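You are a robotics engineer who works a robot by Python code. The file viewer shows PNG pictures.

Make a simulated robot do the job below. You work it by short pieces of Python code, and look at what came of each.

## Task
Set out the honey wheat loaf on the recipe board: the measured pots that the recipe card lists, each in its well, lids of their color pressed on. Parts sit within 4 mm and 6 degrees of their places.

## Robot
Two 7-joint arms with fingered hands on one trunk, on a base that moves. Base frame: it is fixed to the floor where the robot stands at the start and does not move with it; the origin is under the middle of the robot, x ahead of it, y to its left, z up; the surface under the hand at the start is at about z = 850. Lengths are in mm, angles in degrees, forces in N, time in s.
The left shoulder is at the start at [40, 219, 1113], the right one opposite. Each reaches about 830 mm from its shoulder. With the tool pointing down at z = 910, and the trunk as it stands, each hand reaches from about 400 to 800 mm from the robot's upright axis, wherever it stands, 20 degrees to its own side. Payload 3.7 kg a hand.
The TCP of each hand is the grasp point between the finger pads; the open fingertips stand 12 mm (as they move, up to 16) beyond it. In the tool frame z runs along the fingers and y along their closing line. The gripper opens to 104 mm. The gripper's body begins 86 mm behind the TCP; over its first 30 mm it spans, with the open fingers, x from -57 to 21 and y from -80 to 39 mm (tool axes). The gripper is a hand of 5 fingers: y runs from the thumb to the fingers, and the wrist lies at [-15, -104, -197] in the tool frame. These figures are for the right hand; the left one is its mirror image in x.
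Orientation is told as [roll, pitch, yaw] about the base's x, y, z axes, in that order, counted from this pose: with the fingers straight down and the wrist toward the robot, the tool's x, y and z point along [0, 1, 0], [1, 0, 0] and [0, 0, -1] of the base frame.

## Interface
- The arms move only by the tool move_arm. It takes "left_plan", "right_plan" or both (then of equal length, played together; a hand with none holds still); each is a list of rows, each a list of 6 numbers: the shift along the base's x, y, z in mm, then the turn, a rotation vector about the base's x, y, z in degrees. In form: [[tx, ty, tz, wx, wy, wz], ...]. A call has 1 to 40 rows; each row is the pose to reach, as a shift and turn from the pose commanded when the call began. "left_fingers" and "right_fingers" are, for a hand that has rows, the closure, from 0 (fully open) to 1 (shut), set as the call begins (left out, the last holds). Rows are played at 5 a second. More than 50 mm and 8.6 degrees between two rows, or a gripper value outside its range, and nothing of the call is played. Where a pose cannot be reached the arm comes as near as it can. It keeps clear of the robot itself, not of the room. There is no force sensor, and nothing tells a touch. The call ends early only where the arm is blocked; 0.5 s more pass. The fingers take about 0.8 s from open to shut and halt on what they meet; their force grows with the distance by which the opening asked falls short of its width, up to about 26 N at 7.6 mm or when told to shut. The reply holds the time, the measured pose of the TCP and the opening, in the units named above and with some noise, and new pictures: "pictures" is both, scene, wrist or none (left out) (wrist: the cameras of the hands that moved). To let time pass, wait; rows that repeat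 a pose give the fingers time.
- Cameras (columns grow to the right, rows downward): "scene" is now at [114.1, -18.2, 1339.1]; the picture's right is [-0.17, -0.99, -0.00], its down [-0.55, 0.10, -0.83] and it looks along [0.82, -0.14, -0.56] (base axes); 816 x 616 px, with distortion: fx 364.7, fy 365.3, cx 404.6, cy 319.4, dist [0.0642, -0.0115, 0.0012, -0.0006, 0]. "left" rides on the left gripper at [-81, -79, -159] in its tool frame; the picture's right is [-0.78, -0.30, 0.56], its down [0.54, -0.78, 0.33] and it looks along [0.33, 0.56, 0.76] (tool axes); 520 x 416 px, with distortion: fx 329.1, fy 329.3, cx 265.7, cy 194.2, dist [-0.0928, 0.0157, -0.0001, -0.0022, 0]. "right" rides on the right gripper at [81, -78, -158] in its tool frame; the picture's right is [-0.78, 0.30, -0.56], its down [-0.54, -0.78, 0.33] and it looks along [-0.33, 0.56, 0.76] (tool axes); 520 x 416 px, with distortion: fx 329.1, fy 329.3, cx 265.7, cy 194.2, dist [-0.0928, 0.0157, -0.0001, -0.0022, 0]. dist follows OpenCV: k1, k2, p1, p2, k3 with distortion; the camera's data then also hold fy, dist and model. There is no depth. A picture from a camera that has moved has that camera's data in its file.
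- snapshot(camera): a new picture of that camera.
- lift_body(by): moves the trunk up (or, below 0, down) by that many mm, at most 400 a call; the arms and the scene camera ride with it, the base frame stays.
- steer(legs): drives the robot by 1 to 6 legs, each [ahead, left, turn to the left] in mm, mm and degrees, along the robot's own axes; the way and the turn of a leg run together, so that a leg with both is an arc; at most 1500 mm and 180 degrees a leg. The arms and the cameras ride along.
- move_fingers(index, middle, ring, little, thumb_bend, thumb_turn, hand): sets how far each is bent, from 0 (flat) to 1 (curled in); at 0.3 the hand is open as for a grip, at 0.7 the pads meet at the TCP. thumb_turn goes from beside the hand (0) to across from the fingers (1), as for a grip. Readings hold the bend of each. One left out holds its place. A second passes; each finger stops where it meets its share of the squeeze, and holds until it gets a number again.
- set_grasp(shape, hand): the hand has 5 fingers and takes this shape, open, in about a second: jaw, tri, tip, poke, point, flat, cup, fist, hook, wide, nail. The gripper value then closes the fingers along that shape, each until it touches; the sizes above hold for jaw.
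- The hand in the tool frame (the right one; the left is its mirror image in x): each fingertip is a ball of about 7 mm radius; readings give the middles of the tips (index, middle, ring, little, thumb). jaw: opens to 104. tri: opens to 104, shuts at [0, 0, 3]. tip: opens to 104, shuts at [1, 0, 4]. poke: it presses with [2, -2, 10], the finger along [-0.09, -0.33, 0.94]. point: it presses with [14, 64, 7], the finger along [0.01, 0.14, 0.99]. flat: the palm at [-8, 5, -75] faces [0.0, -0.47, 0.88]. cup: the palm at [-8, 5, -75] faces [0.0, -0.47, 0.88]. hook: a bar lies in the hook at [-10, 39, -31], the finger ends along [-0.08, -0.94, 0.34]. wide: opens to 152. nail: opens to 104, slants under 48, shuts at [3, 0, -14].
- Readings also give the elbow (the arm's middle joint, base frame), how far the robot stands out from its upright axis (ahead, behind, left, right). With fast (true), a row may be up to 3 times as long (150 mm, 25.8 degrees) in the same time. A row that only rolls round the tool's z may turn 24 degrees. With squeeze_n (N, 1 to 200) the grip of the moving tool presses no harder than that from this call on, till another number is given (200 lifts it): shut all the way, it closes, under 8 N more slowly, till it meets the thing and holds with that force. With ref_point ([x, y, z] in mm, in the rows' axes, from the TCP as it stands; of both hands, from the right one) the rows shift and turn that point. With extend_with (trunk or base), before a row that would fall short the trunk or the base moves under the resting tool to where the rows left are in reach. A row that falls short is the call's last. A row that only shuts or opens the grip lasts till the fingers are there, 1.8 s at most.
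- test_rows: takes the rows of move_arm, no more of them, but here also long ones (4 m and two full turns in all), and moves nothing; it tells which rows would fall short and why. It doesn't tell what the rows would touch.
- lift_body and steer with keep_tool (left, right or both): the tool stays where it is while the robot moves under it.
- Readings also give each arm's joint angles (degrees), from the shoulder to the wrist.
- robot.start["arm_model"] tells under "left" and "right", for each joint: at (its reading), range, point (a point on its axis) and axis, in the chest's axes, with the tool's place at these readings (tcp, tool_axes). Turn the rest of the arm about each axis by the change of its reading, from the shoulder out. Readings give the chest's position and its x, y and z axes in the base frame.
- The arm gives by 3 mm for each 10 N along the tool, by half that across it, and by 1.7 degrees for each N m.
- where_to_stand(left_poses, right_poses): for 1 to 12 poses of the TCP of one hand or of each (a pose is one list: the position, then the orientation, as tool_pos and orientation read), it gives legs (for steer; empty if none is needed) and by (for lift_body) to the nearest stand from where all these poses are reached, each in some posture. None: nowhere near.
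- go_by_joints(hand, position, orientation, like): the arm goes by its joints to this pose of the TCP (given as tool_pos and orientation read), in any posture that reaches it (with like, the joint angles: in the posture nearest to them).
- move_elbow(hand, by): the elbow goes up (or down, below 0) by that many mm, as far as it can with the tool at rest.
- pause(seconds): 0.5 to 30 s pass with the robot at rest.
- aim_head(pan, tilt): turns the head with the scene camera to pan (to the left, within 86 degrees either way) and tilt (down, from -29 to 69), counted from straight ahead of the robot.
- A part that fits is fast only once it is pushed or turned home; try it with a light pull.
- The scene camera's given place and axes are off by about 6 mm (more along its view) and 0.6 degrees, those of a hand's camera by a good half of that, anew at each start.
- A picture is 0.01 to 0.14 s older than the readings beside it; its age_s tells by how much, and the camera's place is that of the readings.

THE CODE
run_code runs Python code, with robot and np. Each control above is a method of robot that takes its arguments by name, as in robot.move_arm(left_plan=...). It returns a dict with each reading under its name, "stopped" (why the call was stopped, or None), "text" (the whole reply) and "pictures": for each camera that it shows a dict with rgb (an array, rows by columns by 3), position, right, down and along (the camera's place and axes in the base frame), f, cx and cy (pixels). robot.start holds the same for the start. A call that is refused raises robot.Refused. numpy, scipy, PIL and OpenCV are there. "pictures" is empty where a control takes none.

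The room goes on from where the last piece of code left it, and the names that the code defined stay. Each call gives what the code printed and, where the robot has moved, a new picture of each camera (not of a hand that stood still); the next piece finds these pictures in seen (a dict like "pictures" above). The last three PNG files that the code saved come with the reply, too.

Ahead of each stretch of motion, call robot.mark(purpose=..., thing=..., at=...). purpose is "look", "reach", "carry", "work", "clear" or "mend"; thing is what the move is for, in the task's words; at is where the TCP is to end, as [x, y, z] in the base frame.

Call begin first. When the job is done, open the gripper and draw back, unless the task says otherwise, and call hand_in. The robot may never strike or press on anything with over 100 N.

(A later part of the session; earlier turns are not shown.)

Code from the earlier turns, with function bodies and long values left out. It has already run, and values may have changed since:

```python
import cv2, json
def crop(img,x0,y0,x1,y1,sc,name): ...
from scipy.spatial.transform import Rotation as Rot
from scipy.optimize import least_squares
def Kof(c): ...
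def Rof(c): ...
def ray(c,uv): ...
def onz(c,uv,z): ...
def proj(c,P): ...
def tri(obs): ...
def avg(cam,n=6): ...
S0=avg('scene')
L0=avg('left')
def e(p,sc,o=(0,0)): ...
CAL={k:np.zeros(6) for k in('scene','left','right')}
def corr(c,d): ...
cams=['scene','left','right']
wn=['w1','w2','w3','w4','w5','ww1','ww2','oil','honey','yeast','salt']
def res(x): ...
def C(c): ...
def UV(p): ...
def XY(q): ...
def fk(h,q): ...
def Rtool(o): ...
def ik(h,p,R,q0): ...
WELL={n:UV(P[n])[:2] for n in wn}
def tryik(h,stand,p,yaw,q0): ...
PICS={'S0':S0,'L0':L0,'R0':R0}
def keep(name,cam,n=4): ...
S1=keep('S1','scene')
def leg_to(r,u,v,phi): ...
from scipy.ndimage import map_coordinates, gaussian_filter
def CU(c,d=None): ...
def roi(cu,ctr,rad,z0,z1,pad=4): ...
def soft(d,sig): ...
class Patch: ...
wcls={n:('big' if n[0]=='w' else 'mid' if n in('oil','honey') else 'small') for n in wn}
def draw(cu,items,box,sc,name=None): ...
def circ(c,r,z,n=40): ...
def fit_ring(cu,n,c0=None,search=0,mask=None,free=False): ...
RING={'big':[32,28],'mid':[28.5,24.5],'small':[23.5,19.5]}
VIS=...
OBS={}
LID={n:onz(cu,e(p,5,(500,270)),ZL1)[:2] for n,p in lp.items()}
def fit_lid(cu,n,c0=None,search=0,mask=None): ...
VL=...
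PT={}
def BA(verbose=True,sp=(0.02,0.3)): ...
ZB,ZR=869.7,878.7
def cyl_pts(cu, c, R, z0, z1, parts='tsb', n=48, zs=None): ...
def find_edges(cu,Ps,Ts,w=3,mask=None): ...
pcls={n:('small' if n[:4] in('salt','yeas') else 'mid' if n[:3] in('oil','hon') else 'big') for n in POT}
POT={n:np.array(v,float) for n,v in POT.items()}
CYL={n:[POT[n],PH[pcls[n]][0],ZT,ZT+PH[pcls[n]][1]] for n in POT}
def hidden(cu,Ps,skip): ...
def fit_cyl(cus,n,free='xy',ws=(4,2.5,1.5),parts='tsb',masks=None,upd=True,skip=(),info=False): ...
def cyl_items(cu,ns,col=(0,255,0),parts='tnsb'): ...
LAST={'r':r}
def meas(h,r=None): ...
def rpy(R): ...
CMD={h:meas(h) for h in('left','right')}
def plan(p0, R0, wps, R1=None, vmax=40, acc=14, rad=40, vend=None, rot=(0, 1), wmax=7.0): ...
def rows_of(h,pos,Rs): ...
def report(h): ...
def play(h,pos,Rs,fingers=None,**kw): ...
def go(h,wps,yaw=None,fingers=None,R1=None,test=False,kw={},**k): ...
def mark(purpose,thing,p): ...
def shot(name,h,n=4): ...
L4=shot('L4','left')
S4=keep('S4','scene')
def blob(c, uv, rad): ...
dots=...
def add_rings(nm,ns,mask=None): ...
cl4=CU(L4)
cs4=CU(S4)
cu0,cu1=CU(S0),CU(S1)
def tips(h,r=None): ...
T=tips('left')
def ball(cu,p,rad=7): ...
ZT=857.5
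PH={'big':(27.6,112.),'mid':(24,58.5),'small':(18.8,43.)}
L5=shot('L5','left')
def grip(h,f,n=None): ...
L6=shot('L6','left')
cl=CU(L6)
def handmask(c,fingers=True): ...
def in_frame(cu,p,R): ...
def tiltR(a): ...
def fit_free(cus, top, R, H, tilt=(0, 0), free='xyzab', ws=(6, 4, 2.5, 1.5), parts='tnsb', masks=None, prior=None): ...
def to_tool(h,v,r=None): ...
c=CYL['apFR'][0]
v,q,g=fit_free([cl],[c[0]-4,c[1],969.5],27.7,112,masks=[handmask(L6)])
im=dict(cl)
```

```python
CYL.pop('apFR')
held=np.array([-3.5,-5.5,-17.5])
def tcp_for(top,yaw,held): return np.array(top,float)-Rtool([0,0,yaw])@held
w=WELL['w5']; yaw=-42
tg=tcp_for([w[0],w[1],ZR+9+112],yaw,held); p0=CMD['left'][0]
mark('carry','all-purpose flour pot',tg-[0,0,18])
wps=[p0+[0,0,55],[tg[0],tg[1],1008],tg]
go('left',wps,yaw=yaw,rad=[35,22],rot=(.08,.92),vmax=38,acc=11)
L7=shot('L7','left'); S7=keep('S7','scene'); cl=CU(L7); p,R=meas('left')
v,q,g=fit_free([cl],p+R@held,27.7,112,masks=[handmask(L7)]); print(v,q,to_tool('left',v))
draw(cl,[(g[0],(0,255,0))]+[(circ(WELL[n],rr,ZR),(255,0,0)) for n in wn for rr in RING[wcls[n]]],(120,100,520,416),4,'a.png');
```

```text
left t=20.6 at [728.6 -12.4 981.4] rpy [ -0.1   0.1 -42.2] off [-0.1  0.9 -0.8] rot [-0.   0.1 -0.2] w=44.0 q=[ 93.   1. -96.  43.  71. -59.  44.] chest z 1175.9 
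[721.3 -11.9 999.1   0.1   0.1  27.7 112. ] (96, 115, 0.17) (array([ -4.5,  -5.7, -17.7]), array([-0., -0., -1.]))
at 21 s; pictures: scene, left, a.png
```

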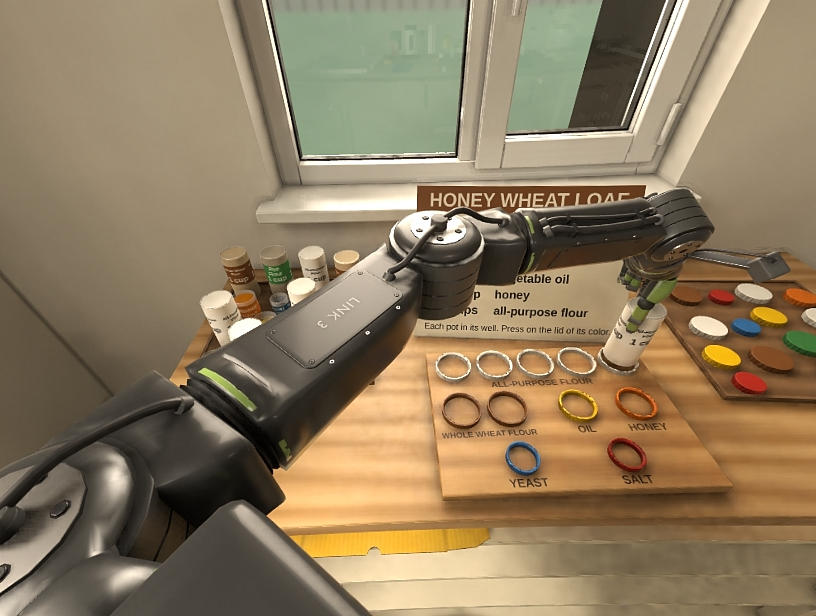

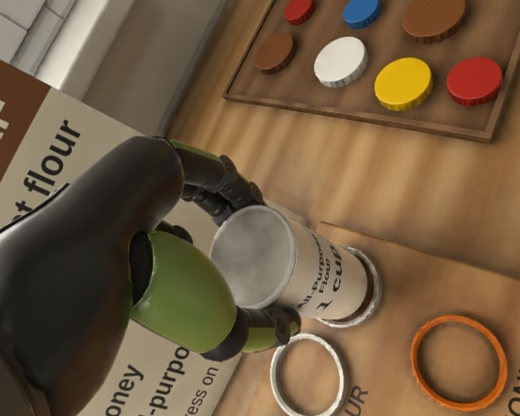

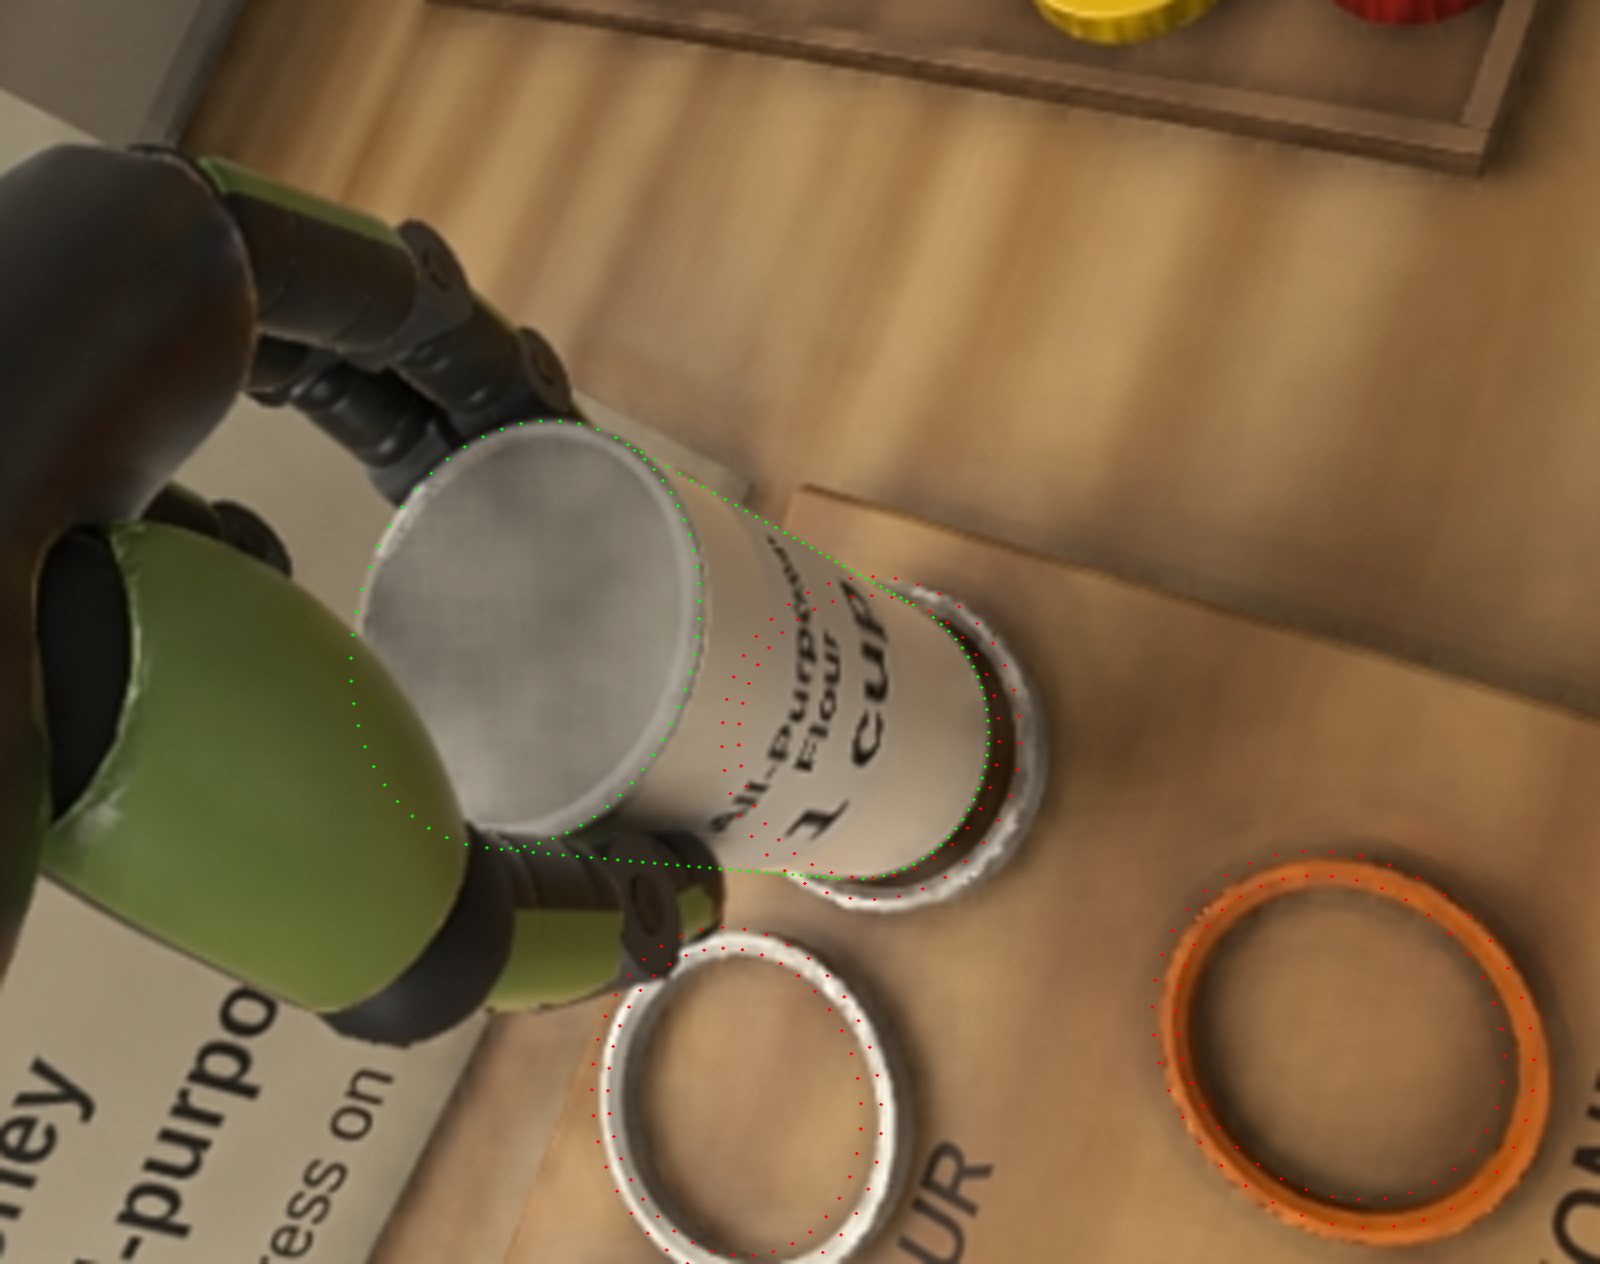

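```python
def hullmask(cu,pts,grow=2):
    m=np.ones(cu['rgb'].shape[:2],np.uint8); hl=cv2.convexHull(proj(cu,pts).astype(np.float32)).round().astype(np.int32)
    cv2.fillPoly(m,[hl],0); cv2.polylines(m,[hl],True,0,2*grow); return m>0
m7=handmask(L7)&hullmask(cl,g[0])
for n in('honey','w4','w5'):
    c,rm,ok=fit_ring(cl,n,search=4,mask=m7); Ro,Ri=RING[wcls[n]]
    pa=Patch(cl,c,Ro,ZB,ZR,m7)
    o=least_squares(lambda x:pa.ring(c+x[3:]-10,x[0],x[1],ZR-x[2],ZR),[Ro,Ri,9,10,10],diff_step=.003,loss='soft_l1',f_scale=8)
    print(n,c-WELL[n],rm,o.x.round(2).tolist(),np.sqrt(np.mean(o.fun**2)))
crop(L7['rgb'],260,230,520,416,6,'a.png')
crop(S7['rgb'],540,270,690,430,7,'b.png')
```

```text
honey [-2.5  0.7] 12.494050045358087 [29.0, 24.97, 22.9, 10.38, 10.43] 9.546288489506068
w4 [-3.2 -0.1] 19.56002553258081 [31.98, 28.27, 17.12, 10.05, 10.08] 16.96956185742744
w5 [0.4 0. ] 16.011012038553698 [32.63, 28.76, 17.47, 10.73, 10.75] 15.680341515506374
at 21 s; pictures: a.png, b.png
```

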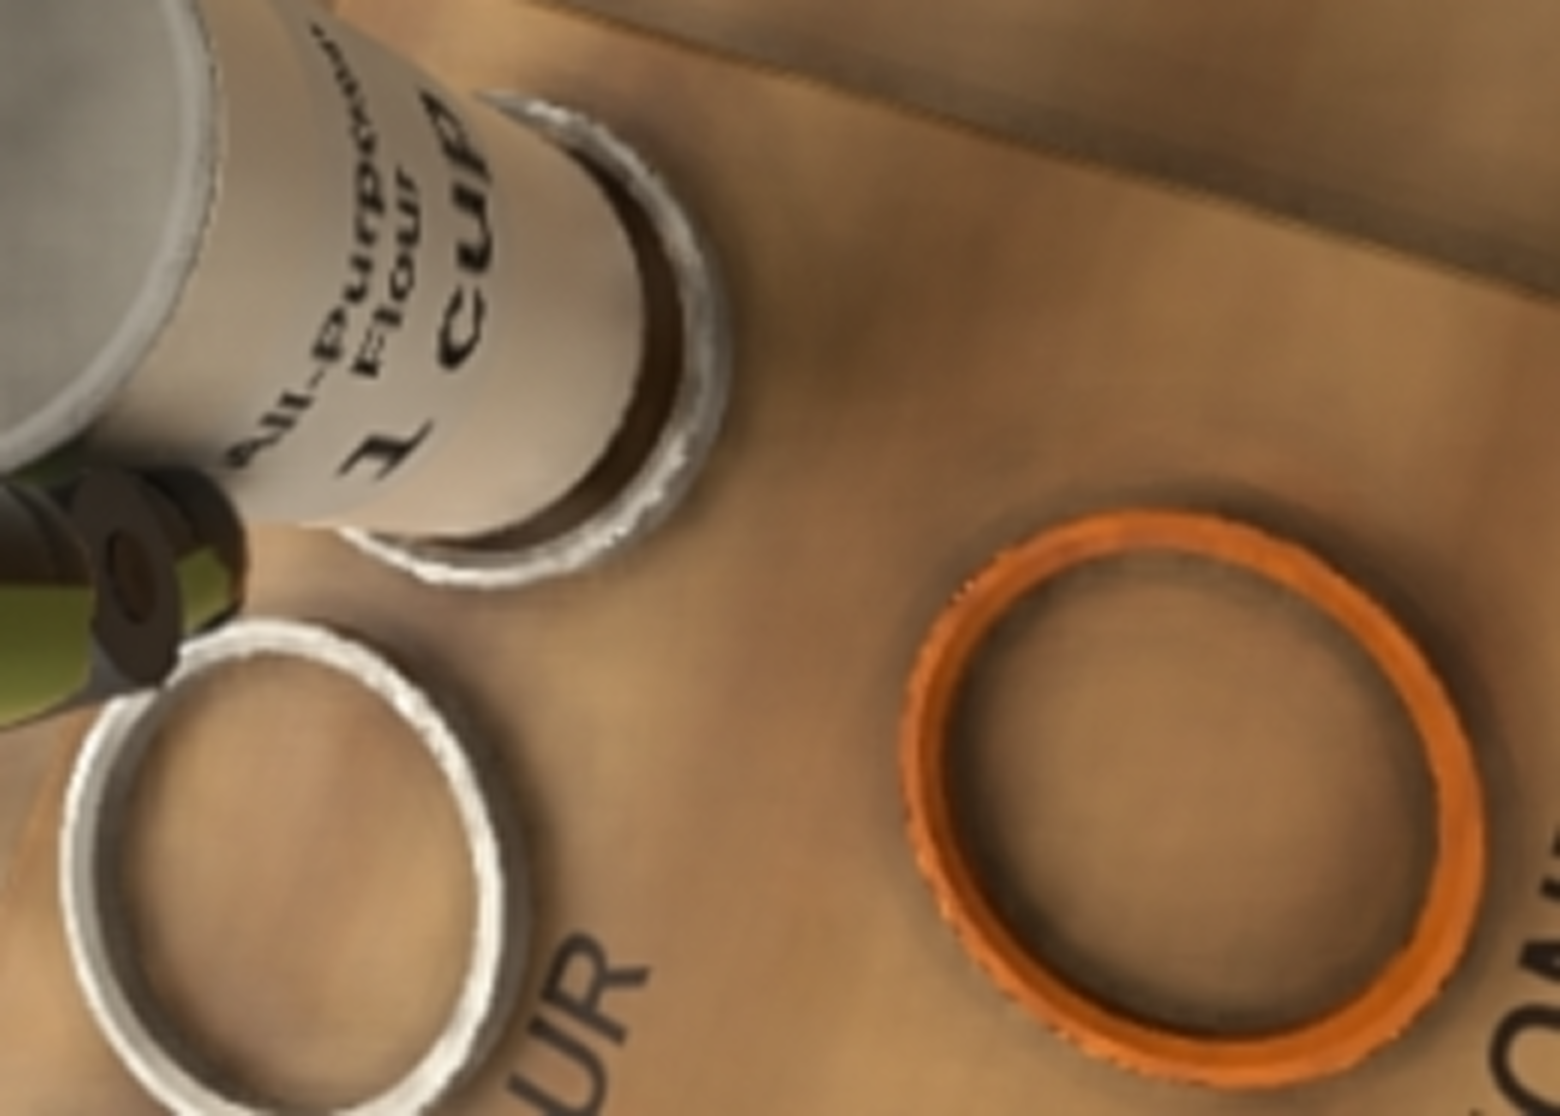

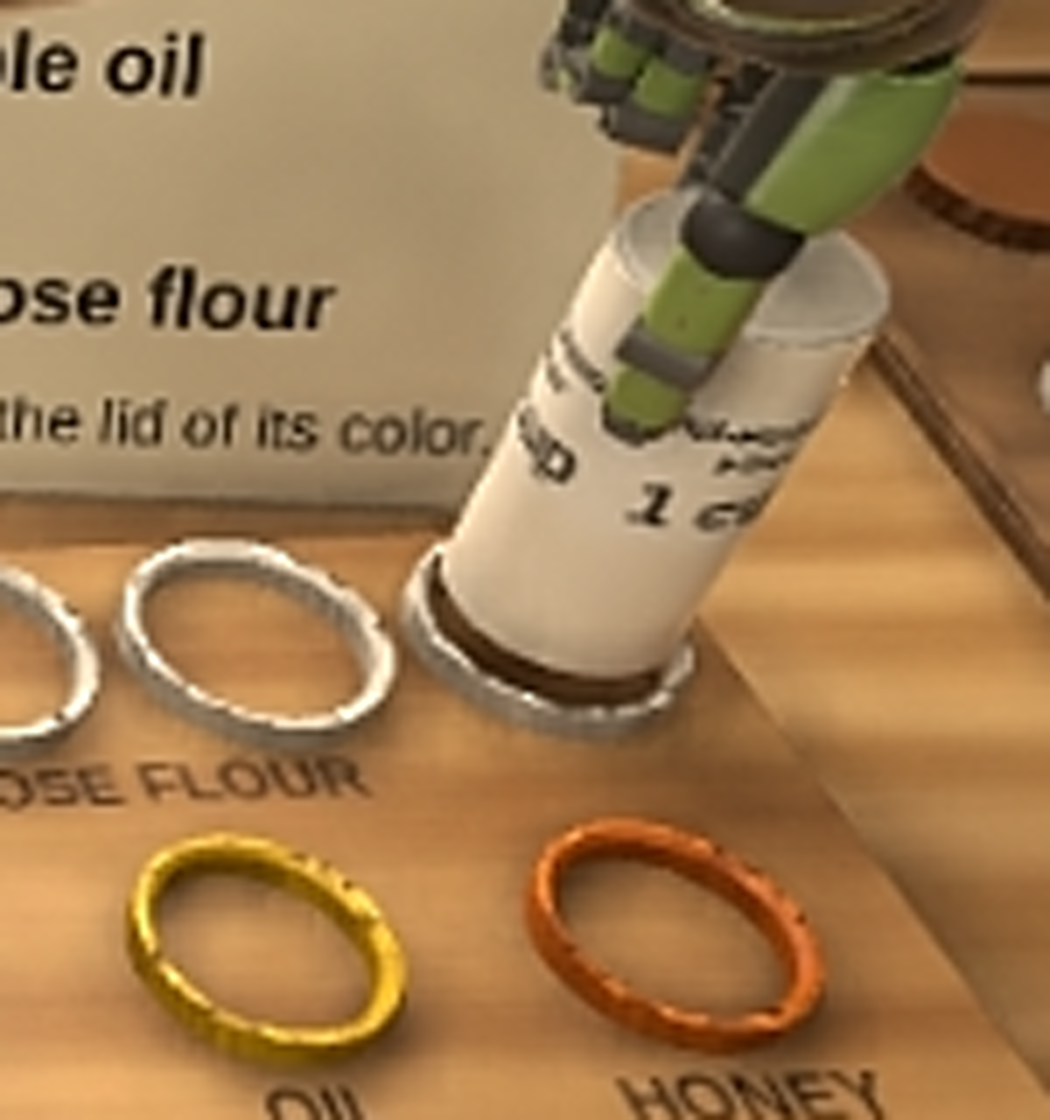

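```python
def rpatch(cu,c,Ro,mask=None):
    pa=Patch(cu,c,Ro,ZB,ZR,mask); d=pa.seg(c,ZB,ZR); sel=pa.w&(d>Ro+2)
    w=np.median(pa.I[sel]/np.linalg.norm(pa.I[sel],axis=1)[:,None],0); w/=np.linalg.norm(w)
    a=np.cross(w,[0,1,0]); a/=np.linalg.norm(a); b=np.cross(w,a)
    pa.I=np.stack([pa.I@a*2,pa.I@b*2,pa.I@w*.15],-1); return pa
def fit_ring(cu,n,c0=None,search=0,mask=None):
    Ro,Ri=RING[wcls[n]]; c=np.array(WELL[n] if c0 is None else c0,float)
    if search:
        pa=rpatch(cu,c,Ro+search*.7,mask); g=np.arange(-search,search+.1,2.)
        _,a,b=min([(np.sum(pa.ring(c+[a,b],Ro,Ri,ZB,ZR)**2),a,b) for a in g for b in g]); c=c+[a,b]
    for it in range(2):
        pa=rpatch(cu,c,Ro,mask); c1=c.copy()
        o=least_squares(lambda x:pa.ring(c1+x-10,Ro,Ri,ZB,ZR),[10.,10.],diff_step=.01,loss='soft_l1',f_scale=12,max_nfev=15); c=c1+o.x-10
    return c,np.sqrt(np.mean(o.fun**2)),pa.ok
for cu,mk,ns in((cl,m7,('honey','w4','w5')),(CU(L0),None,('w4','w5','honey','oil','salt','yeast','ww2')),(CU(S7),None,('w1','w2','honey','oil','salt','yeast','ww2'))):
  for n in ns:
    c,rm,ok=fit_ring(cu,n,search=4,mask=mk); Ro,Ri=RING[wcls[n]]
    pa=rpatch(cu,c,Ro,mk)
    o=least_squares(lambda x:pa.ring(c+x[3:]-10,x[0],x[1],ZR-x[2],ZR),[Ro,Ri,9,10,10],diff_step=.003,loss='soft_l1',f_scale=8)
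    print(n,c-WELL[n],round(rm,1),o.x.round(2).tolist(),np.sqrt(np.mean(o.fun**2)).round(1))
```

```text
honey [-2.3  1.1] 5.2 [28.98, 24.86, 10.14, 10.14, 9.95] 4.3
w4 [-3.1 -0.1] 9.2 [32.43, 29.08, 5.02, 10.46, 10.42] 7.4
w5 [-4.1  0.5] 7.5 [32.33, 29.41, 8.76, 11.2, 9.99] 6.5
w4 [-1.3 -0.7] 6.4 [32.59, 28.67, 7.16, 9.92, 10.26] 4.7
w5 [-1.1 -0.4] 7.2 [32.57, 28.81, 8.67, 10.09, 10.23] 5.1
honey [-0.9 -0.1] 5.1 [28.74, 25.0, 8.81, 10.18, 10.09] 4.9
oil [-0.6 -0.3] 6.7 [29.2, 24.8, 8.31, 10.21, 10.11] 6.5
salt [-0.2 -0.3] 5.4 [23.82, 20.13, 9.19, 10.31, 10.13] 5.0
yeast [-0.3 -0.8] 8.2 [24.59, 19.41, 7.75, 9.82, 9.93] 6.4
ww2 [-1.2 -0.8] 4.0 [31.69, 28.44, 8.15, 9.56, 9.57] 4.0
w1 [-1.  -0.3] 12.6 [32.4, 28.91, 8.65, 10.19, 10.22] 10.9
w2 [-0.7 -0.2] 14.4 [32.61, 29.03, 8.51, 9.96, 10.28] 11.6
honey [ 0.  -0.4] 8.4 [29.58, 24.75, 8.96, 10.41, 9.71] 7.7
oil [-0.3 -0.3] 11.6 [29.22, 24.95, 8.54, 10.32, 9.93] 11.0
salt [ 0.2 -0.2] 7.3 [24.01, 20.06, 8.53, 9.72, 10.17] 6.8
yeast [-0.7  0.1] 12.5 [24.66, 19.74, 6.98, 10.15, 10.34] 9.5
ww2 [-1.   0.1] 6.0 [31.77, 28.93, 9.35, 9.82, 10.14] 5.8
at 21 s; pictures: none, as the robot has not moved
```

```python
RING={'big':[32.4,28.9],'mid':[29.0,25.1],'small':[24.1,20.1]}; ZB,ZR=869.7,878.2
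VIS['S4']=wn; VIS['S7']=[n for n in wn if n!='w5']; VIS['S6']=wn; PICS['S7']=S7
for nm in VIS: add_rings(nm,VIS[nm])
add_rings('L7',['honey','w4'],m7)
ZL0,ZL1=857.5,867
def add_lids(nm,ns,mask=None,search=3):
    cu=CU(PICS[nm]); out=[]
    for n in ns:
        c,rm,ok=fit_lid(cu,n,search=search,mask=mask); out.append(f"{n}:{(c-LID[n]).round(1)}/{rm:.0f}")
        OBS[nm,n]=proj(cu,[c[0],c[1],ZL1-3])[0]
    print(nm,' '.join(out))
for nm in VL: add_lids(nm,[n for n in VL[nm] if (nm,n) in OBS])
add_lids('L7',['Lw_l','Lyel_f','Lred_f']); add_lids('S7',['Lw_l','Lyel_f','Lred_f','Lblue','Lyel_b'])
for nm in('L5','L6'):
    OBS[nm,'dw']=blob(PICS[nm],proj(CU(PICS[nm]),PT['dw'])[0],16)[0]
o,nms=BA(False)
print(dict(zip(nms,np.round(o.x[18:18+6*len(nms)].reshape(-1,6),2).tolist())))
print({n:PT[n] for n in wn})
```

```text
S0 w1:[-1.   0.6]/12 w3:[-1.   0.8]/11 w4:[-0.9  0.6]/12 w5:[-0.8  1.1]/12 ww1:[-1.5  0.6]/8 ww2:[-1.2  0.7]/7 oil:[-0.7  0.9]/11 honey:[-0.7  0.9]/7 yeast:[0.2 1. ]/11 salt:[-0.3  0.9]/9
S1 w1:[0.8 1.3]/11 w2:[0.5 1.1]/12 w3:[0.7 0.8]/11 w4:[0.6 0.8]/12 w5:[0.8 0.6]/12 ww1:[-0.1  1.2]/8 ww2:[-0.2  0.9]/7 oil:[0.4 0.8]/11 honey:[0.2 0.6]/8 yeast:[1.2 1.2]/11 salt:[0.4 0.5]/10
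S2 w1:[-0.1  0.2]/10 w2:[0.2 0.3]/11 w3:[0.1 0.4]/11 w4:[-0.   0.5]/12 w5:[0.3 0.1]/13 ww1:[-0.7  0.4]/7 ww2:[-0.4  0.4]/6 oil:[ 0.4 -0.3]/11 honey:[ 0.7 -0.4]/8 yeast:[0.4 0.2]/10 salt:[ 0.6 -0.2]/7
S3 w1:[-0.7  0. ]/11 w2:[-0.8 -0.1]/10 w3:[-0.7 -0.2]/11 w4:[-0.8 -0.2]/10 w5:[-0.6 -0.1]/14 ww1:[-1.3  0. ]/6 ww2:[-1.2 -0. ]/6 oil:[-0.2 -0.6]/10 honey:[-0.1 -0.6]/8 yeast:[-0.2 -0.1]/9 salt:[-0.1 -0.2]/7
L0 w2:[-0.7 -0.6]/6 w3:[-0.8 -0.6]/6 w4:[-0.9 -0.4]/5 w5:[-0.6 -0.2]/5 ww2:[-0.9 -0.6]/4 oil:[-0.1 -0.1]/7 honey:[-0.4  0. ]/5 yeast:[ 0.  -0.4]/7 salt:[ 0.2 -0.1]/5
L2 w5:[0.3 0.3]/6 w4:[0.2 0. ]/6 w3:[ 0.3 -0. ]/6 w2:[ 0.2 -0. ]/6 ww2:[-0.1  0.1]/4 oil:[0.9 0.3]/6 honey:[0.8 0.1]/4 yeast:[0.8 0.2]/6 salt:[0.7 0.2]/4
L3 w5:[0.5 0.5]/6 w4:[0.1 0.2]/6 w3:[0.1 0.5]/6 w2:[0.2 0.4]/7 ww2:[0.1 0.6]/3 oil:[1.1 0.6]/5 honey:[0.9 0.3]/4 yeast:[0.8 0.7]/7 salt:[0.9 0.6]/4
R0 w4:[-0.8  0.1]/6 w5:[-0.5  0.4]/5 honey:[-0.6  0.7]/5
S4 w1:[ 0.1 -0.5]/11 w2:[-0.4 -0.1]/10 w3:[-0.1 -0.2]/11 w4:[-0.4 -0.3]/12 w5:[-0.3 -0.2]/13 ww1:[-0.9  0. ]/7 ww2:[-0.7 -0. ]/6 oil:[ 0.1 -0.6]/11 honey:[ 0.1 -0.7]/8 yeast:[0.1 0. ]/11 salt:[ 0.2 -0.4]/7
S7 w1:[-0.4 -0.2]/11 w2:[-0.3 -0.1]/12 w3:[-0.3  0.2]/11 w4:[-0.5  0. ]/12 ww1:[-0.8  0.1]/7 ww2:[-0.7  0.1]/6 oil:[ 0.2 -0.5]/11 honey:[ 0.5 -0.7]/8 yeast:[-0.1 -0. ]/10 salt:[ 0.2 -0.3]/7
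S6 w1:[-0.1 -0.5]/10 w2:[-0.5  0. ]/11 w3:[-0.1 -0.2]/11 w4:[-0.5 -0.4]/11 w5:[-0.2 -0.3]/13 ww1:[-0.9  0. ]/6 ww2:[-0.7 -0.1]/6 oil:[ 0.1 -0.5]/11 honey:[ 0.1 -0.8]/8 yeast:[ 0.1 -0.1]/11 salt:[ 0.1 -0.4]/7
L7 honey:[-2.1  1.1]/4 w4:[-2.5  0.4]/8
S0 Lred_b:[-1.2  1.3]/6 Lw_b:[-1.8  2.2]/15 Lor:[-1.7  2.2]/20 Lw_l:[-1.7  1.6]/12 Lblue:[-1.3  1.7]/7 Lyel_b:[-1.4  2. ]/13 Lw_r:[-2.2  2.5]/13 Lyel_f:[-1.2  1.5]/12 Lgreen:[-0.9  1.6]/8 Lred_f:[-1.8  1.4]/12 Lw_f:[-1.6  2. ]/13 Lw_fr:[-2.2  2.6]/12
S3 Lred_b:[-1.2  0.8]/6 Lw_b:[-1.4  0.8]/12 Lw_l:[-1.4  0.6]/12 Lblue:[-1.4  0.6]/7 Lyel_b:[-1.8  0.9]/10 Lyel_f:[-1.1  0.5]/10 Lred_f:[-1.3  0.5]/9
L3 Lred_b:[-0.   0.9]/3 Lw_l:[0.1 0.6]/8 Lblue:[0.1 0.5]/4 Lyel_b:[0.3 0.8]/8 Lyel_f:[0.1 0.7]/7 Lred_f:[-0.2  1.1]/6
R0 Lw_l:[-1.2  1. ]/6 Lyel_f:[-0.7  0.6]/6 Lred_f:[-1.1  0. ]/9 Lw_f:[-1.   1.3]/7 Lgreen:[-0.8  0.9]/8
R3 Lw_l:[-0.2  0.3]/6 Lblue:[-0.1  0.3]/3 Lyel_b:[-0.3  0.6]/6 Lyel_f:[-0.1  0.3]/7 Lred_f:[-0.4  0.5]/7 Lw_f:[-0.3  0.3]/7 Lw_fr:[-1.   1.3]/7 Lgreen:[-0.1  0.5]/5 Lw_r:[-0.7  0.8]/6 Lor:[-0.8  0.6]/9
L7 Lw_l:[-4.1  2.1]/7 Lyel_f:[-3.3  1.9]/7 Lred_f:[-3.2  1.7]/7
S7 Lw_l:[-0.9  0.4]/11 Lyel_f:[-0.7  0.3]/11 Lred_f:[-0.9  0.5]/8 Lblue:[-0.6  0.2]/6 Lyel_b:[-0.9  0.6]/10
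scene [0.17, -0.26, 0.63, -1.02, 3.82, -10.72] +- [0.06, 0.06, 0.04, 0.76, 1.69, 1.39]
left [-0.2, 0.35, 0.1, 4.87, -2.42, 3.95] +- [0.05, 0.07, 0.06, 1.35, 0.92, 1.6]
right [-0.18, -0.04, 0.0, 1.56, -0.95, -6.33] +- [0.09, 0.11, 0.07, 1.46, 1.15, 1.81]
{'L0': 0.1, 'L2': 0.08, 'L3': 0.1, 'L4': 0.14, 'L5': 0.13, 'L6': 0.2, 'L7': 0.11, 'R0': 0.1, 'R3': 0.07, 'S0': 0.07, 'S1': 0.1, 'S2': 0.08, 'S3': 0.07, 'S4': 0.06, 'S6': 0.05, 'S7': 0.07}
{'L0': [0.0, -0.03, 0.0, -0.54, 0.12, -0.1], 'L2': [-0.01, 0.01, 0.0, 0.36, 0.32, -0.11], 'L3': [-0.0, 0.02, 0.01, 0.55, 0.02, -0.02], 'L4': [0.01, 0.01, 0.0, 0.55, -0.34, -0.29], 'L5': [0.01, -0.0, -0.0, -0.16, -0.35, -0.08], 'L6': [-0.01, -0.0, 0.0, -0.01, 0.64, 0.24], 'L7': [0.01, -0.02, -0.01, -0.83, -0.35, 0.5], 'R0': [0.01, 0.01, 0.01, 0.15, -0.22, -0.09], 'R3': [-0.01, -0.01, -0.01, -0.12, 0.19, 0.04], 'S0': [0.0, -0.01, -0.01, -0.01, -0.03, -0.06], 'S1': [-0.01, 0.01, 0.01, 0.28, 0.1, -0.01], 'S2': [-0.0, 0.01, 0.01, 0.15, 0.12, -0.08], 'S3': [0.01, -0.0, -0.0, -0.17, -0.18, -0.0], 'S4': [-0.0, -0.01, -0.0, -0.11, 0.02, 0.03], 'S6': [0.0, -0.01, 0.0, -0.1, -0.01, 0.07], 'S7': [0.0, -0.0, 0.0, -0.04, -0.01, 0.02]}
{'w1': array([715.6, 291.8, 875.4]), 'w2': array([717.1, 215.8, 875.3]), 'w3': array([718.4, 139.9, 875.3]), 'w4': array([720. ,  63.8, 875.2]), 'w5': array([721.2, -12.1, 875.3]), 'ww1': array([621.2, 290.2, 875.3]), 'ww2': array([622.6, 214.3, 875.3]), 'oil': array([625.3,  98.1, 875.5]), 'honey': array([626.8,   2.9, 875.6]), 'yeast': array([537.4, 212.7, 875.5]), 'salt': array([539.6,  60.5, 875.4])}
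at 21 s; pictures: none, as the robot has not moved
```

```python
for n in wn: WELL[n]=PT[n][:2].copy()
ZB,ZR=871.1,879.6
def ring_pts(c,Ro,Ri,cu):
    Pa,Ta,_=cyl_pts(cu,c,Ri,ZB,ZR,'n',n=64); return Pa,Ta
def foot(v): return v[:3]-tiltR(v[3:5])[:,2]*v[6]
cl=CU(L7); p,R=meas('left'); cs=CU(S7)
v,q,g=fit_free([cl],p+R@held,27.7,112,masks=[handmask(L7)]); print(v,q,to_tool('left',v),'foot',foot(v))
m7=handmask(L7)&hullmask(cl,g[0],3)
for n in('w5','w4','honey'): print(n,fit_ring(cl,n,mask=m7)[0]-WELL[n])
v2,q,g2=fit_free([cs],v[:3],27.7,112,v[3:5],free='xy',parts='sb',ws=(2.5,1.5)); print('scene foot',foot(v2),q)
for n in('w5','w4','honey'): print(n,fit_ring(cs,n,mask=hullmask(cs,g2[0],1))[0]-WELL[n])
print(WELL['w5'])
# freer fit of the mounts
def BA2(pr=3,sp=(0.02,0.3)):
    nms=sorted({k[0] for k in OBS}); pn=sorted(PT)
    I={nm:(np.array([pn.index(k[1]) for k in OBS if k[0]==nm and k[1] in pn]),np.array([OBS[k] for k in OBS if k[0]==nm and k[1] in pn])) for nm in nms}
    iw=[i for i,n in enumerate(pn) if n in wn]; il=[i for i,n in enumerate(pn) if n in LID]
    def rs(x):
        D=x[:18].reshape(3,6); F=x[18:21]; Q=x[21:21+6*len(nms)].reshape(-1,6); X=x[21+6*len(nms):].reshape(-1,3); r=[]
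        for j,nm in enumerate(nms):
            c=PICS[nm]; k=cams.index(c['cam']); cu=CU(c,D[k]+Q[j]); cu['f']*=1+F[k]/100; cu['fy']*=1+F[k]/100
            r.append(((proj(cu,X[I[nm][0]])-I[nm][1])/0.15).ravel())
        r.append((D/[[.35,.35,.35,3,3,5],[.2,.2,.2,2,2,3],[.2,.2,.2,2,2,3]]).ravel()/pr); r.append(F/1.)
        r.append((Q/([sp[0]]*3+[sp[1]]*3)).ravel()); r.append((X[iw,2]-X[iw,2].mean())/.2); r.append((X[il,2]-X[il,2].mean())/.4)
        return np.concatenate(r)
    o=least_squares(rs,np.r_[np.concatenate([CAL[k] for k in cams]),np.zeros(3+6*len(nms)),np.concatenate([PT[n] for n in pn])],max_nfev=15)
    sd=np.sqrt(np.diag(np.linalg.inv(o.jac.T@o.jac)))
    print(o.cost,np.round(o.x[:21],2).tolist(),np.round(sd[:21],2).tolist())
    print(dict(zip(nms,np.round(o.x[21:21+6*len(nms)].reshape(-1,6)[:,3:],1).tolist()))); X=o.x[21+6*len(nms):].reshape(-1,3); print(X[iw[0]],X[il[0]],pn[iw[0]])
BA2()
for nm in('L4','L5','L6','L7'):
    c=dict(PICS[nm]); pp,RR=meas('left',c['read']); t=in_frame(CU(c,np.zeros(6)),pp,RR); print(nm,t['position'],np.round(t['along'],4).tolist())
```

```text
[ 721.7  -13.  1000.6    0.2    0.1   27.7  112. ] (97, 116, 0.17) (array([ -5.1,  -4.7, -19.1]), array([-0.,  0., -1.])) foot [721.5 -12.6 888.6]
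w5 [0.  0.1]
w4 [-1.2 -0.1]
honey [-1.1  0.2]
scene foot [721.8 -12.  888.6] (91, 96, 0.15)
w5 [-0.7  0.4]
w4 [-0.3  0.3]
honey [ 0.7 -0.6]
[721.2 -12.1]
66.90151915883347 [0.17, -0.26, 0.66, -1.52, 1.67, -11.75, -0.27, 0.33, 0.14, 3.37, -3.94, 4.06, -0.43, -0.02, 0.0, 3.36, -3.55, -4.52, -0.2, -0.53, -0.96] [0.04, 0.05, 0.04, 0.6, 2.58, 2.45, 0.05, 0.05, 0.05, 1.94, 1.32, 2.53, 0.12, 0.1, 0.06, 2.17, 1.65, 3.34, 0.13, 0.16, 0.45]
{'L0': [-0.5, 0.2, -0.2], 'L2': [0.4, 0.4, -0.1], 'L3': [0.6, -0.1, 0.3], 'L4': [0.5, -0.4, -0.3], 'L5': [-0.2, -0.5, -0.1], 'L6': [-0.0, 0.6, 0.3], 'L7': [-0.7, -0.2, 0.1], 'R0': [0.0, -0.2, -0.1], 'R3': [-0.0, 0.2, 0.1], 'S0': [0.3, 0.0, -0.1], 'S1': [0.3, 0.1, -0.1], 'S2': [0.1, 0.2, -0.1], 'S3': [-0.3, -0.2, 0.0], 'S4': [-0.1, 0.0, 0.1], 'S6': [-0.1, -0.0, 0.1], 'S7': [-0.1, -0.0, 0.0]}
[627.1   2.8 877.7] [ 811.4 -309.   867.2] honey
L4 [ -80.2  -79.  -157.7] [0.3335, 0.5564, 0.761]
L5 [ -80.5  -80.5 -159.2] [0.334, 0.5558, 0.7613]
L6 [ -81.6  -78.8 -158.6] [0.3354, 0.5579, 0.7591]
L7 [ -81.6  -79.  -159. ] [0.3328, 0.5564, 0.7613]
at 21 s; pictures: none, as the robot has not moved
```

```python
p0=CMD['left'][0]
go('left',[p0+[-.7,.3,-4],p0+[-.7,.3,-18]],vmax=7,acc=5,rad=2)
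L8=shot('L8','left'); cl=CU(L8); p,R=meas('left')
v,q,g=fit_free([cl],p+R@np.array([-5.1,-4.7,-19.1]),27.7,112,masks=[handmask(L8)],parts='tns'); print(v,q,to_tool('left',v),'foot',foot(v))
S8=keep('S8','scene')
crop(L8['rgb'],160,140,420,380,5,'a.png'); crop(S8['rgb'],540,270,690,430,7,'b.png')
def on_tool_plane(c,uv,x):
    p,R=meas(c['cam'],c['read']); t=in_frame(CU(c),p,R); d=ray(t,uv)[0]; return t['position']+d*(x-t['position'][0])/d[0]
print('PIP',on_tool_plane(L6,(227.5,163.5),-17),'DIP',on_tool_plane(L6,(254,189),-16),'thumb IP',on_tool_plane(L6,(280,325),-9),'MP',on_tool_plane(L6,(228,333),0))
print('open PIP',on_tool_plane(L4,(218,153.5),-17),'DIP',on_tool_plane(L4,(245,171),-16),'thumb IP',on_tool_plane(L4,(284.5,341),-9))
```

```text
left t=22.0 at [729.8 -10.1 967.2] rpy [ -0.1   0.1 -42.2] off [1.9 2.9 3. ] rot [-0.   0.1 -0.2] w=44.0 q=[ 91.   1. -96.  43.  70. -58.  44.] chest z 1176.7 
[723.4 -10.7 985.4  -0.7   0.6  27.7 112. ] (65, 85, 0.22) (array([ -4.8,  -4.4, -18.2]), array([ 0., -0., -1.])) foot [722.2 -12.  873.4]
PIP [-17.   45.  -31.1] DIP [-16.   37.4  -8. ] thumb IP [ -9.  -42.5 -16.9] MP [  0.  -42.8 -43.7]
open PIP [-17.   46.3 -38.5] DIP [-16.   47.9 -12.2] thumb IP [ -9.  -50.8 -18.4]
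at 22 s; pictures: scene, left, a.png, b.png
```

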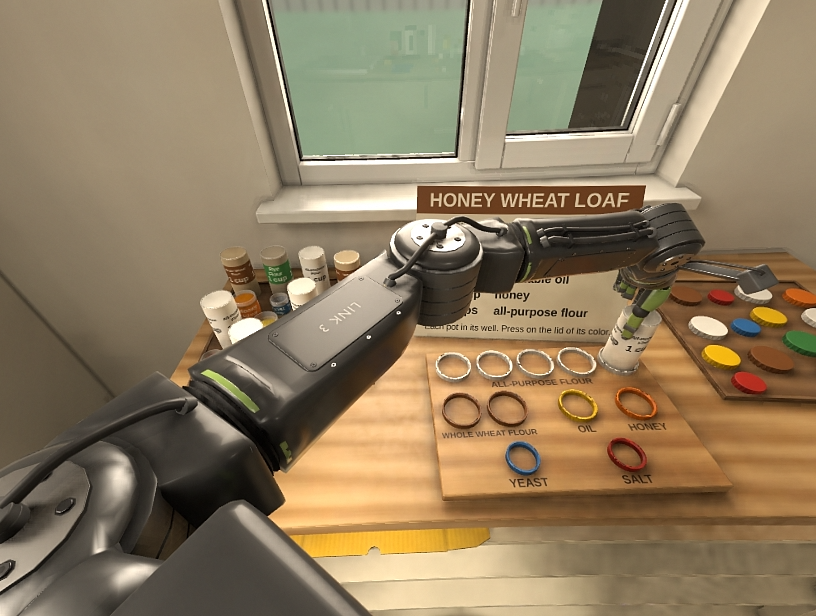

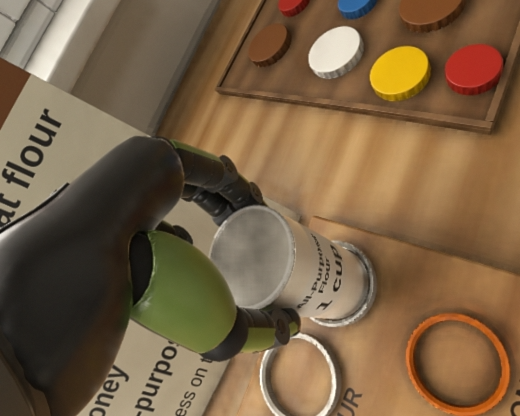

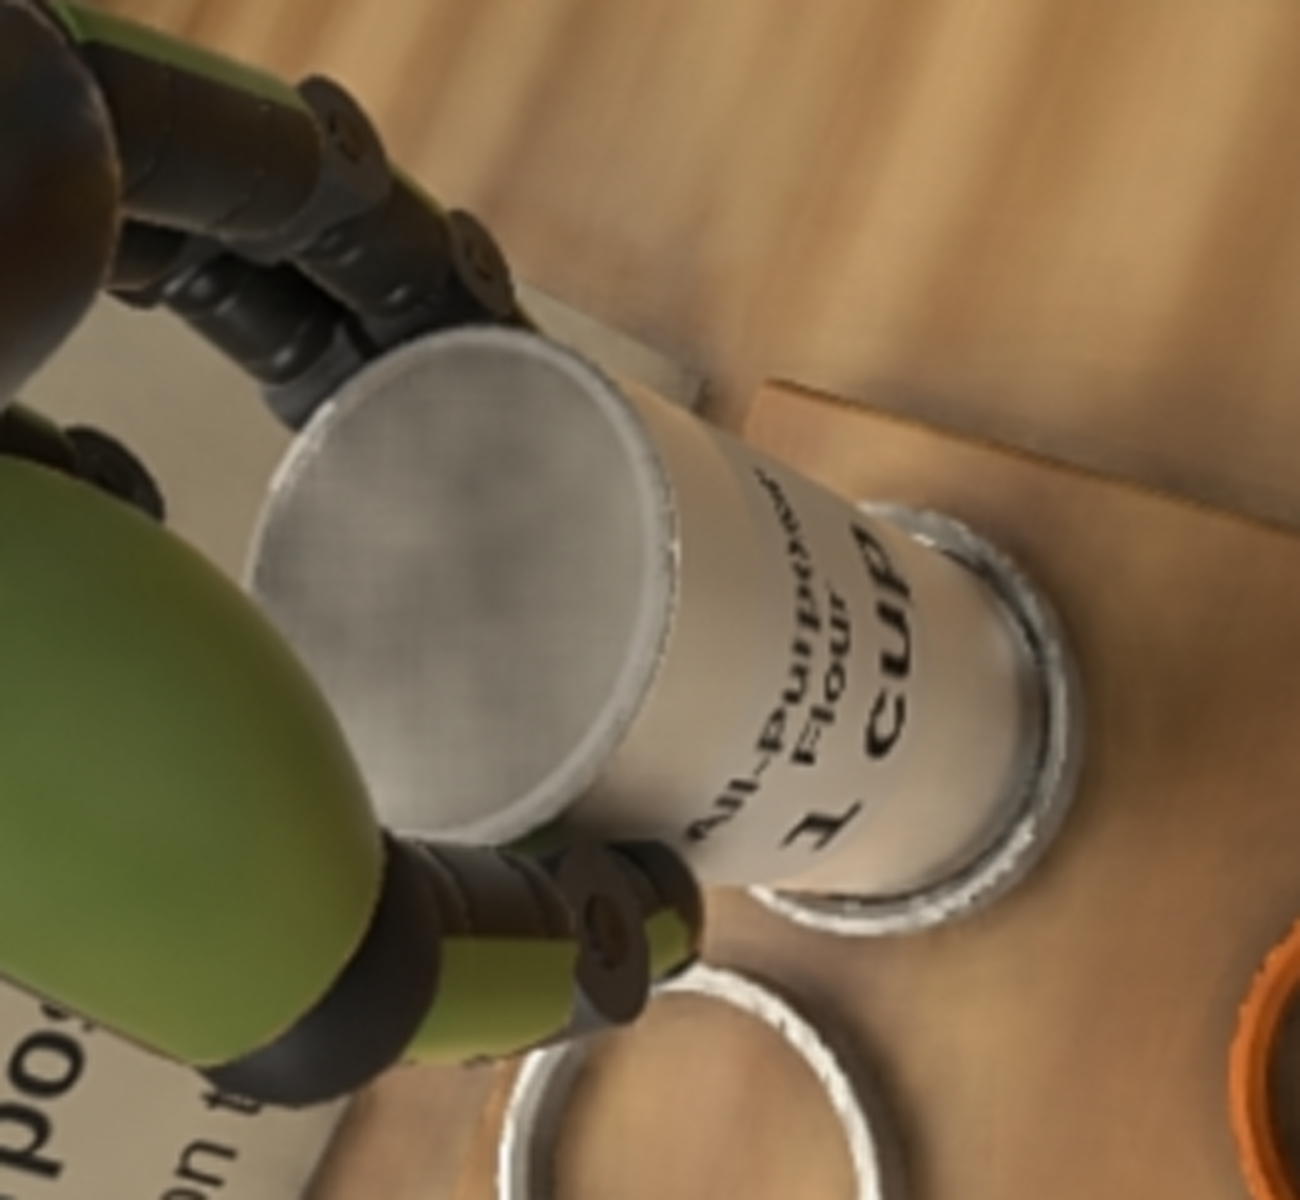

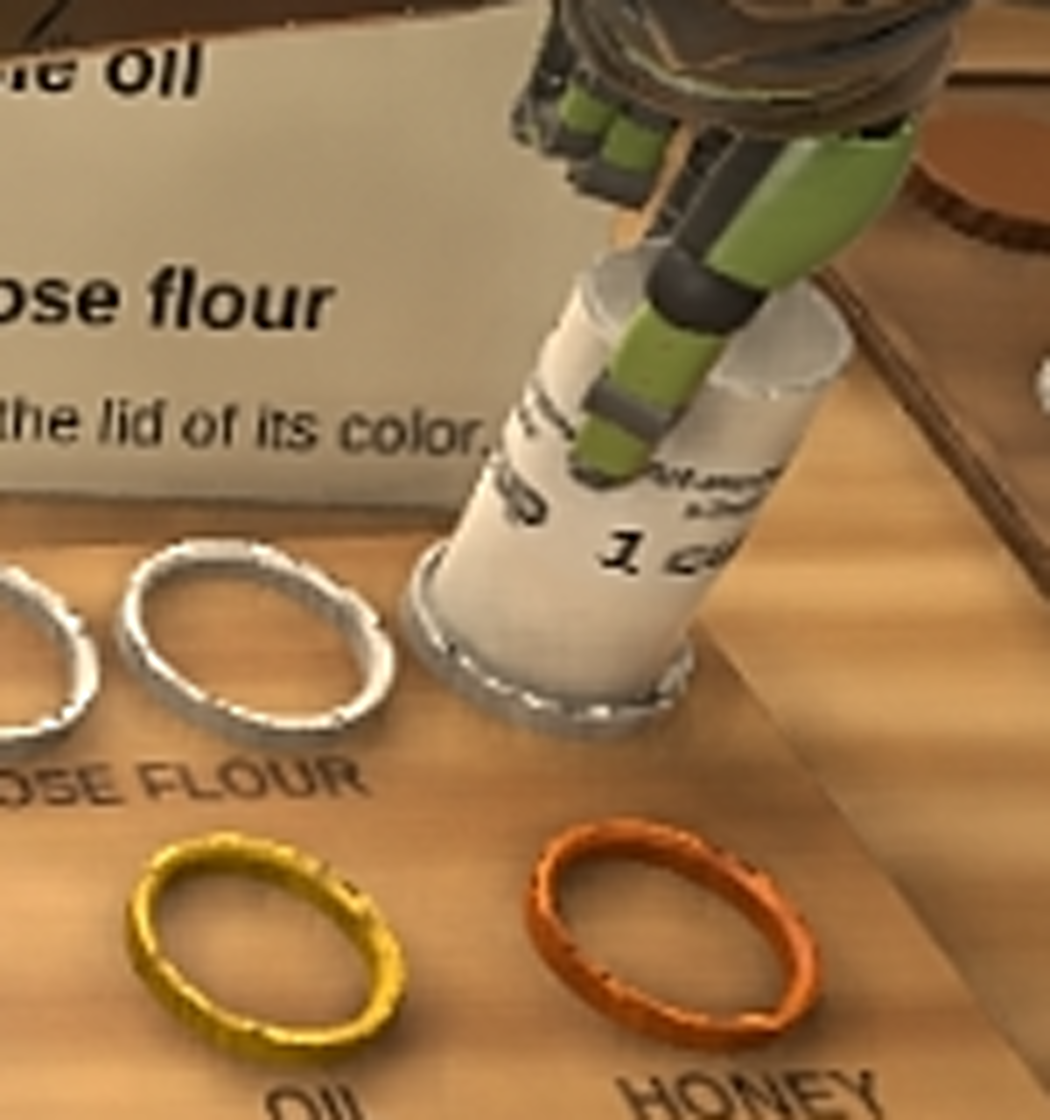

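```python
ZW=871.3
CYL['w5']=[WELL['w5'].copy(),27.6,ZW,ZW+112]
HELD={'big':np.array([-3.5,-5.,-18.])}
def open_and_go(h,f,wps,thing_left,thing_next,purpose='reach',**k):
    p0,R0=CMD[h]
    mark('clear',thing_left,p0+[0,0,40]); grip(h,f)
    mark(purpose,thing_next,wps[-1])
    return go(h,wps,**k)
def grasp_pose(n,yaw,cl='big',bias=(0.7,1.3,1.4)):
    c,R,z0,z1=CYL[n]; return tcp_for([c[0],c[1],z1],yaw,HELD[cl])-bias
def check_pot(n,nm,cl_='big',show=True):
    c=shot(nm,'left'); cl=CU(c); cc,R,z0,z1=CYL[n]
    v,q,g=fit_free([cl],[cc[0],cc[1],z1],R,z1-z0,free='xy',masks=[handmask(c)],ws=(4,2.5,1.5)); print(n,'seen',v[:3],'model',cc,q,'in tool',to_tool('left',v)[0])
    if show: draw(cl,[(g[0][::2],(0,255,0))],(0,0,520,416),3,'a.png')
    return v,q
tg=grasp_pose('apFL',0); p0=CMD['left'][0]
open_and_go('left',0.22,[[p0[0],p0[1],1045],[tg[0],tg[1],1045],tg],'all-purpose flour pot','all-purpose flour pot',yaw=0,rad=[45,45],rot=(.08,.88),vmax=46)
check_pot('apFL','L9'); S9=keep('S9','scene'); crop(S9['rgb'],540,270,690,430,6,'b.png')
print(fit_cyl([CU(S9)],'w5','xyt',parts='tns',upd=False))
```

```text
left t=23.5 at [730.2 -11.1 964. ] rpy [ -0.1   0.1 -42.1] off [ 2.2  1.8 -0.2] rot [-0.   0.1 -0.1] w=83.0 q=[ 91.   1. -96.  43.  70. -58.  44.] chest z 1176.7 
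tips [[-9.1, 48.2, 4.2], [8.5, 48.6, 4.3], [0.0, -48.6, 2.7]]
left t=29.3 at [740.1 654.7 951.6] rpy [-0.1  0.1 -0. ] off [3.1 1.5 1.5] rot [-0.1  0.1 -0. ] w=83.0 q=[ 109.  117. -108.  125.   55.  -68.   49.] chest z 1177.9 
apFL seen [735.2 651.  969.5] model [732.7 651.1] (121, 142, 0.22) in tool [ -3.7  -5.  -17.9]
(array([722.8, -12.8,  27.6, 871.3, 983.6]), 84, 95, 0.18)
at 29 s; pictures: scene, left, a.png, b.png
```

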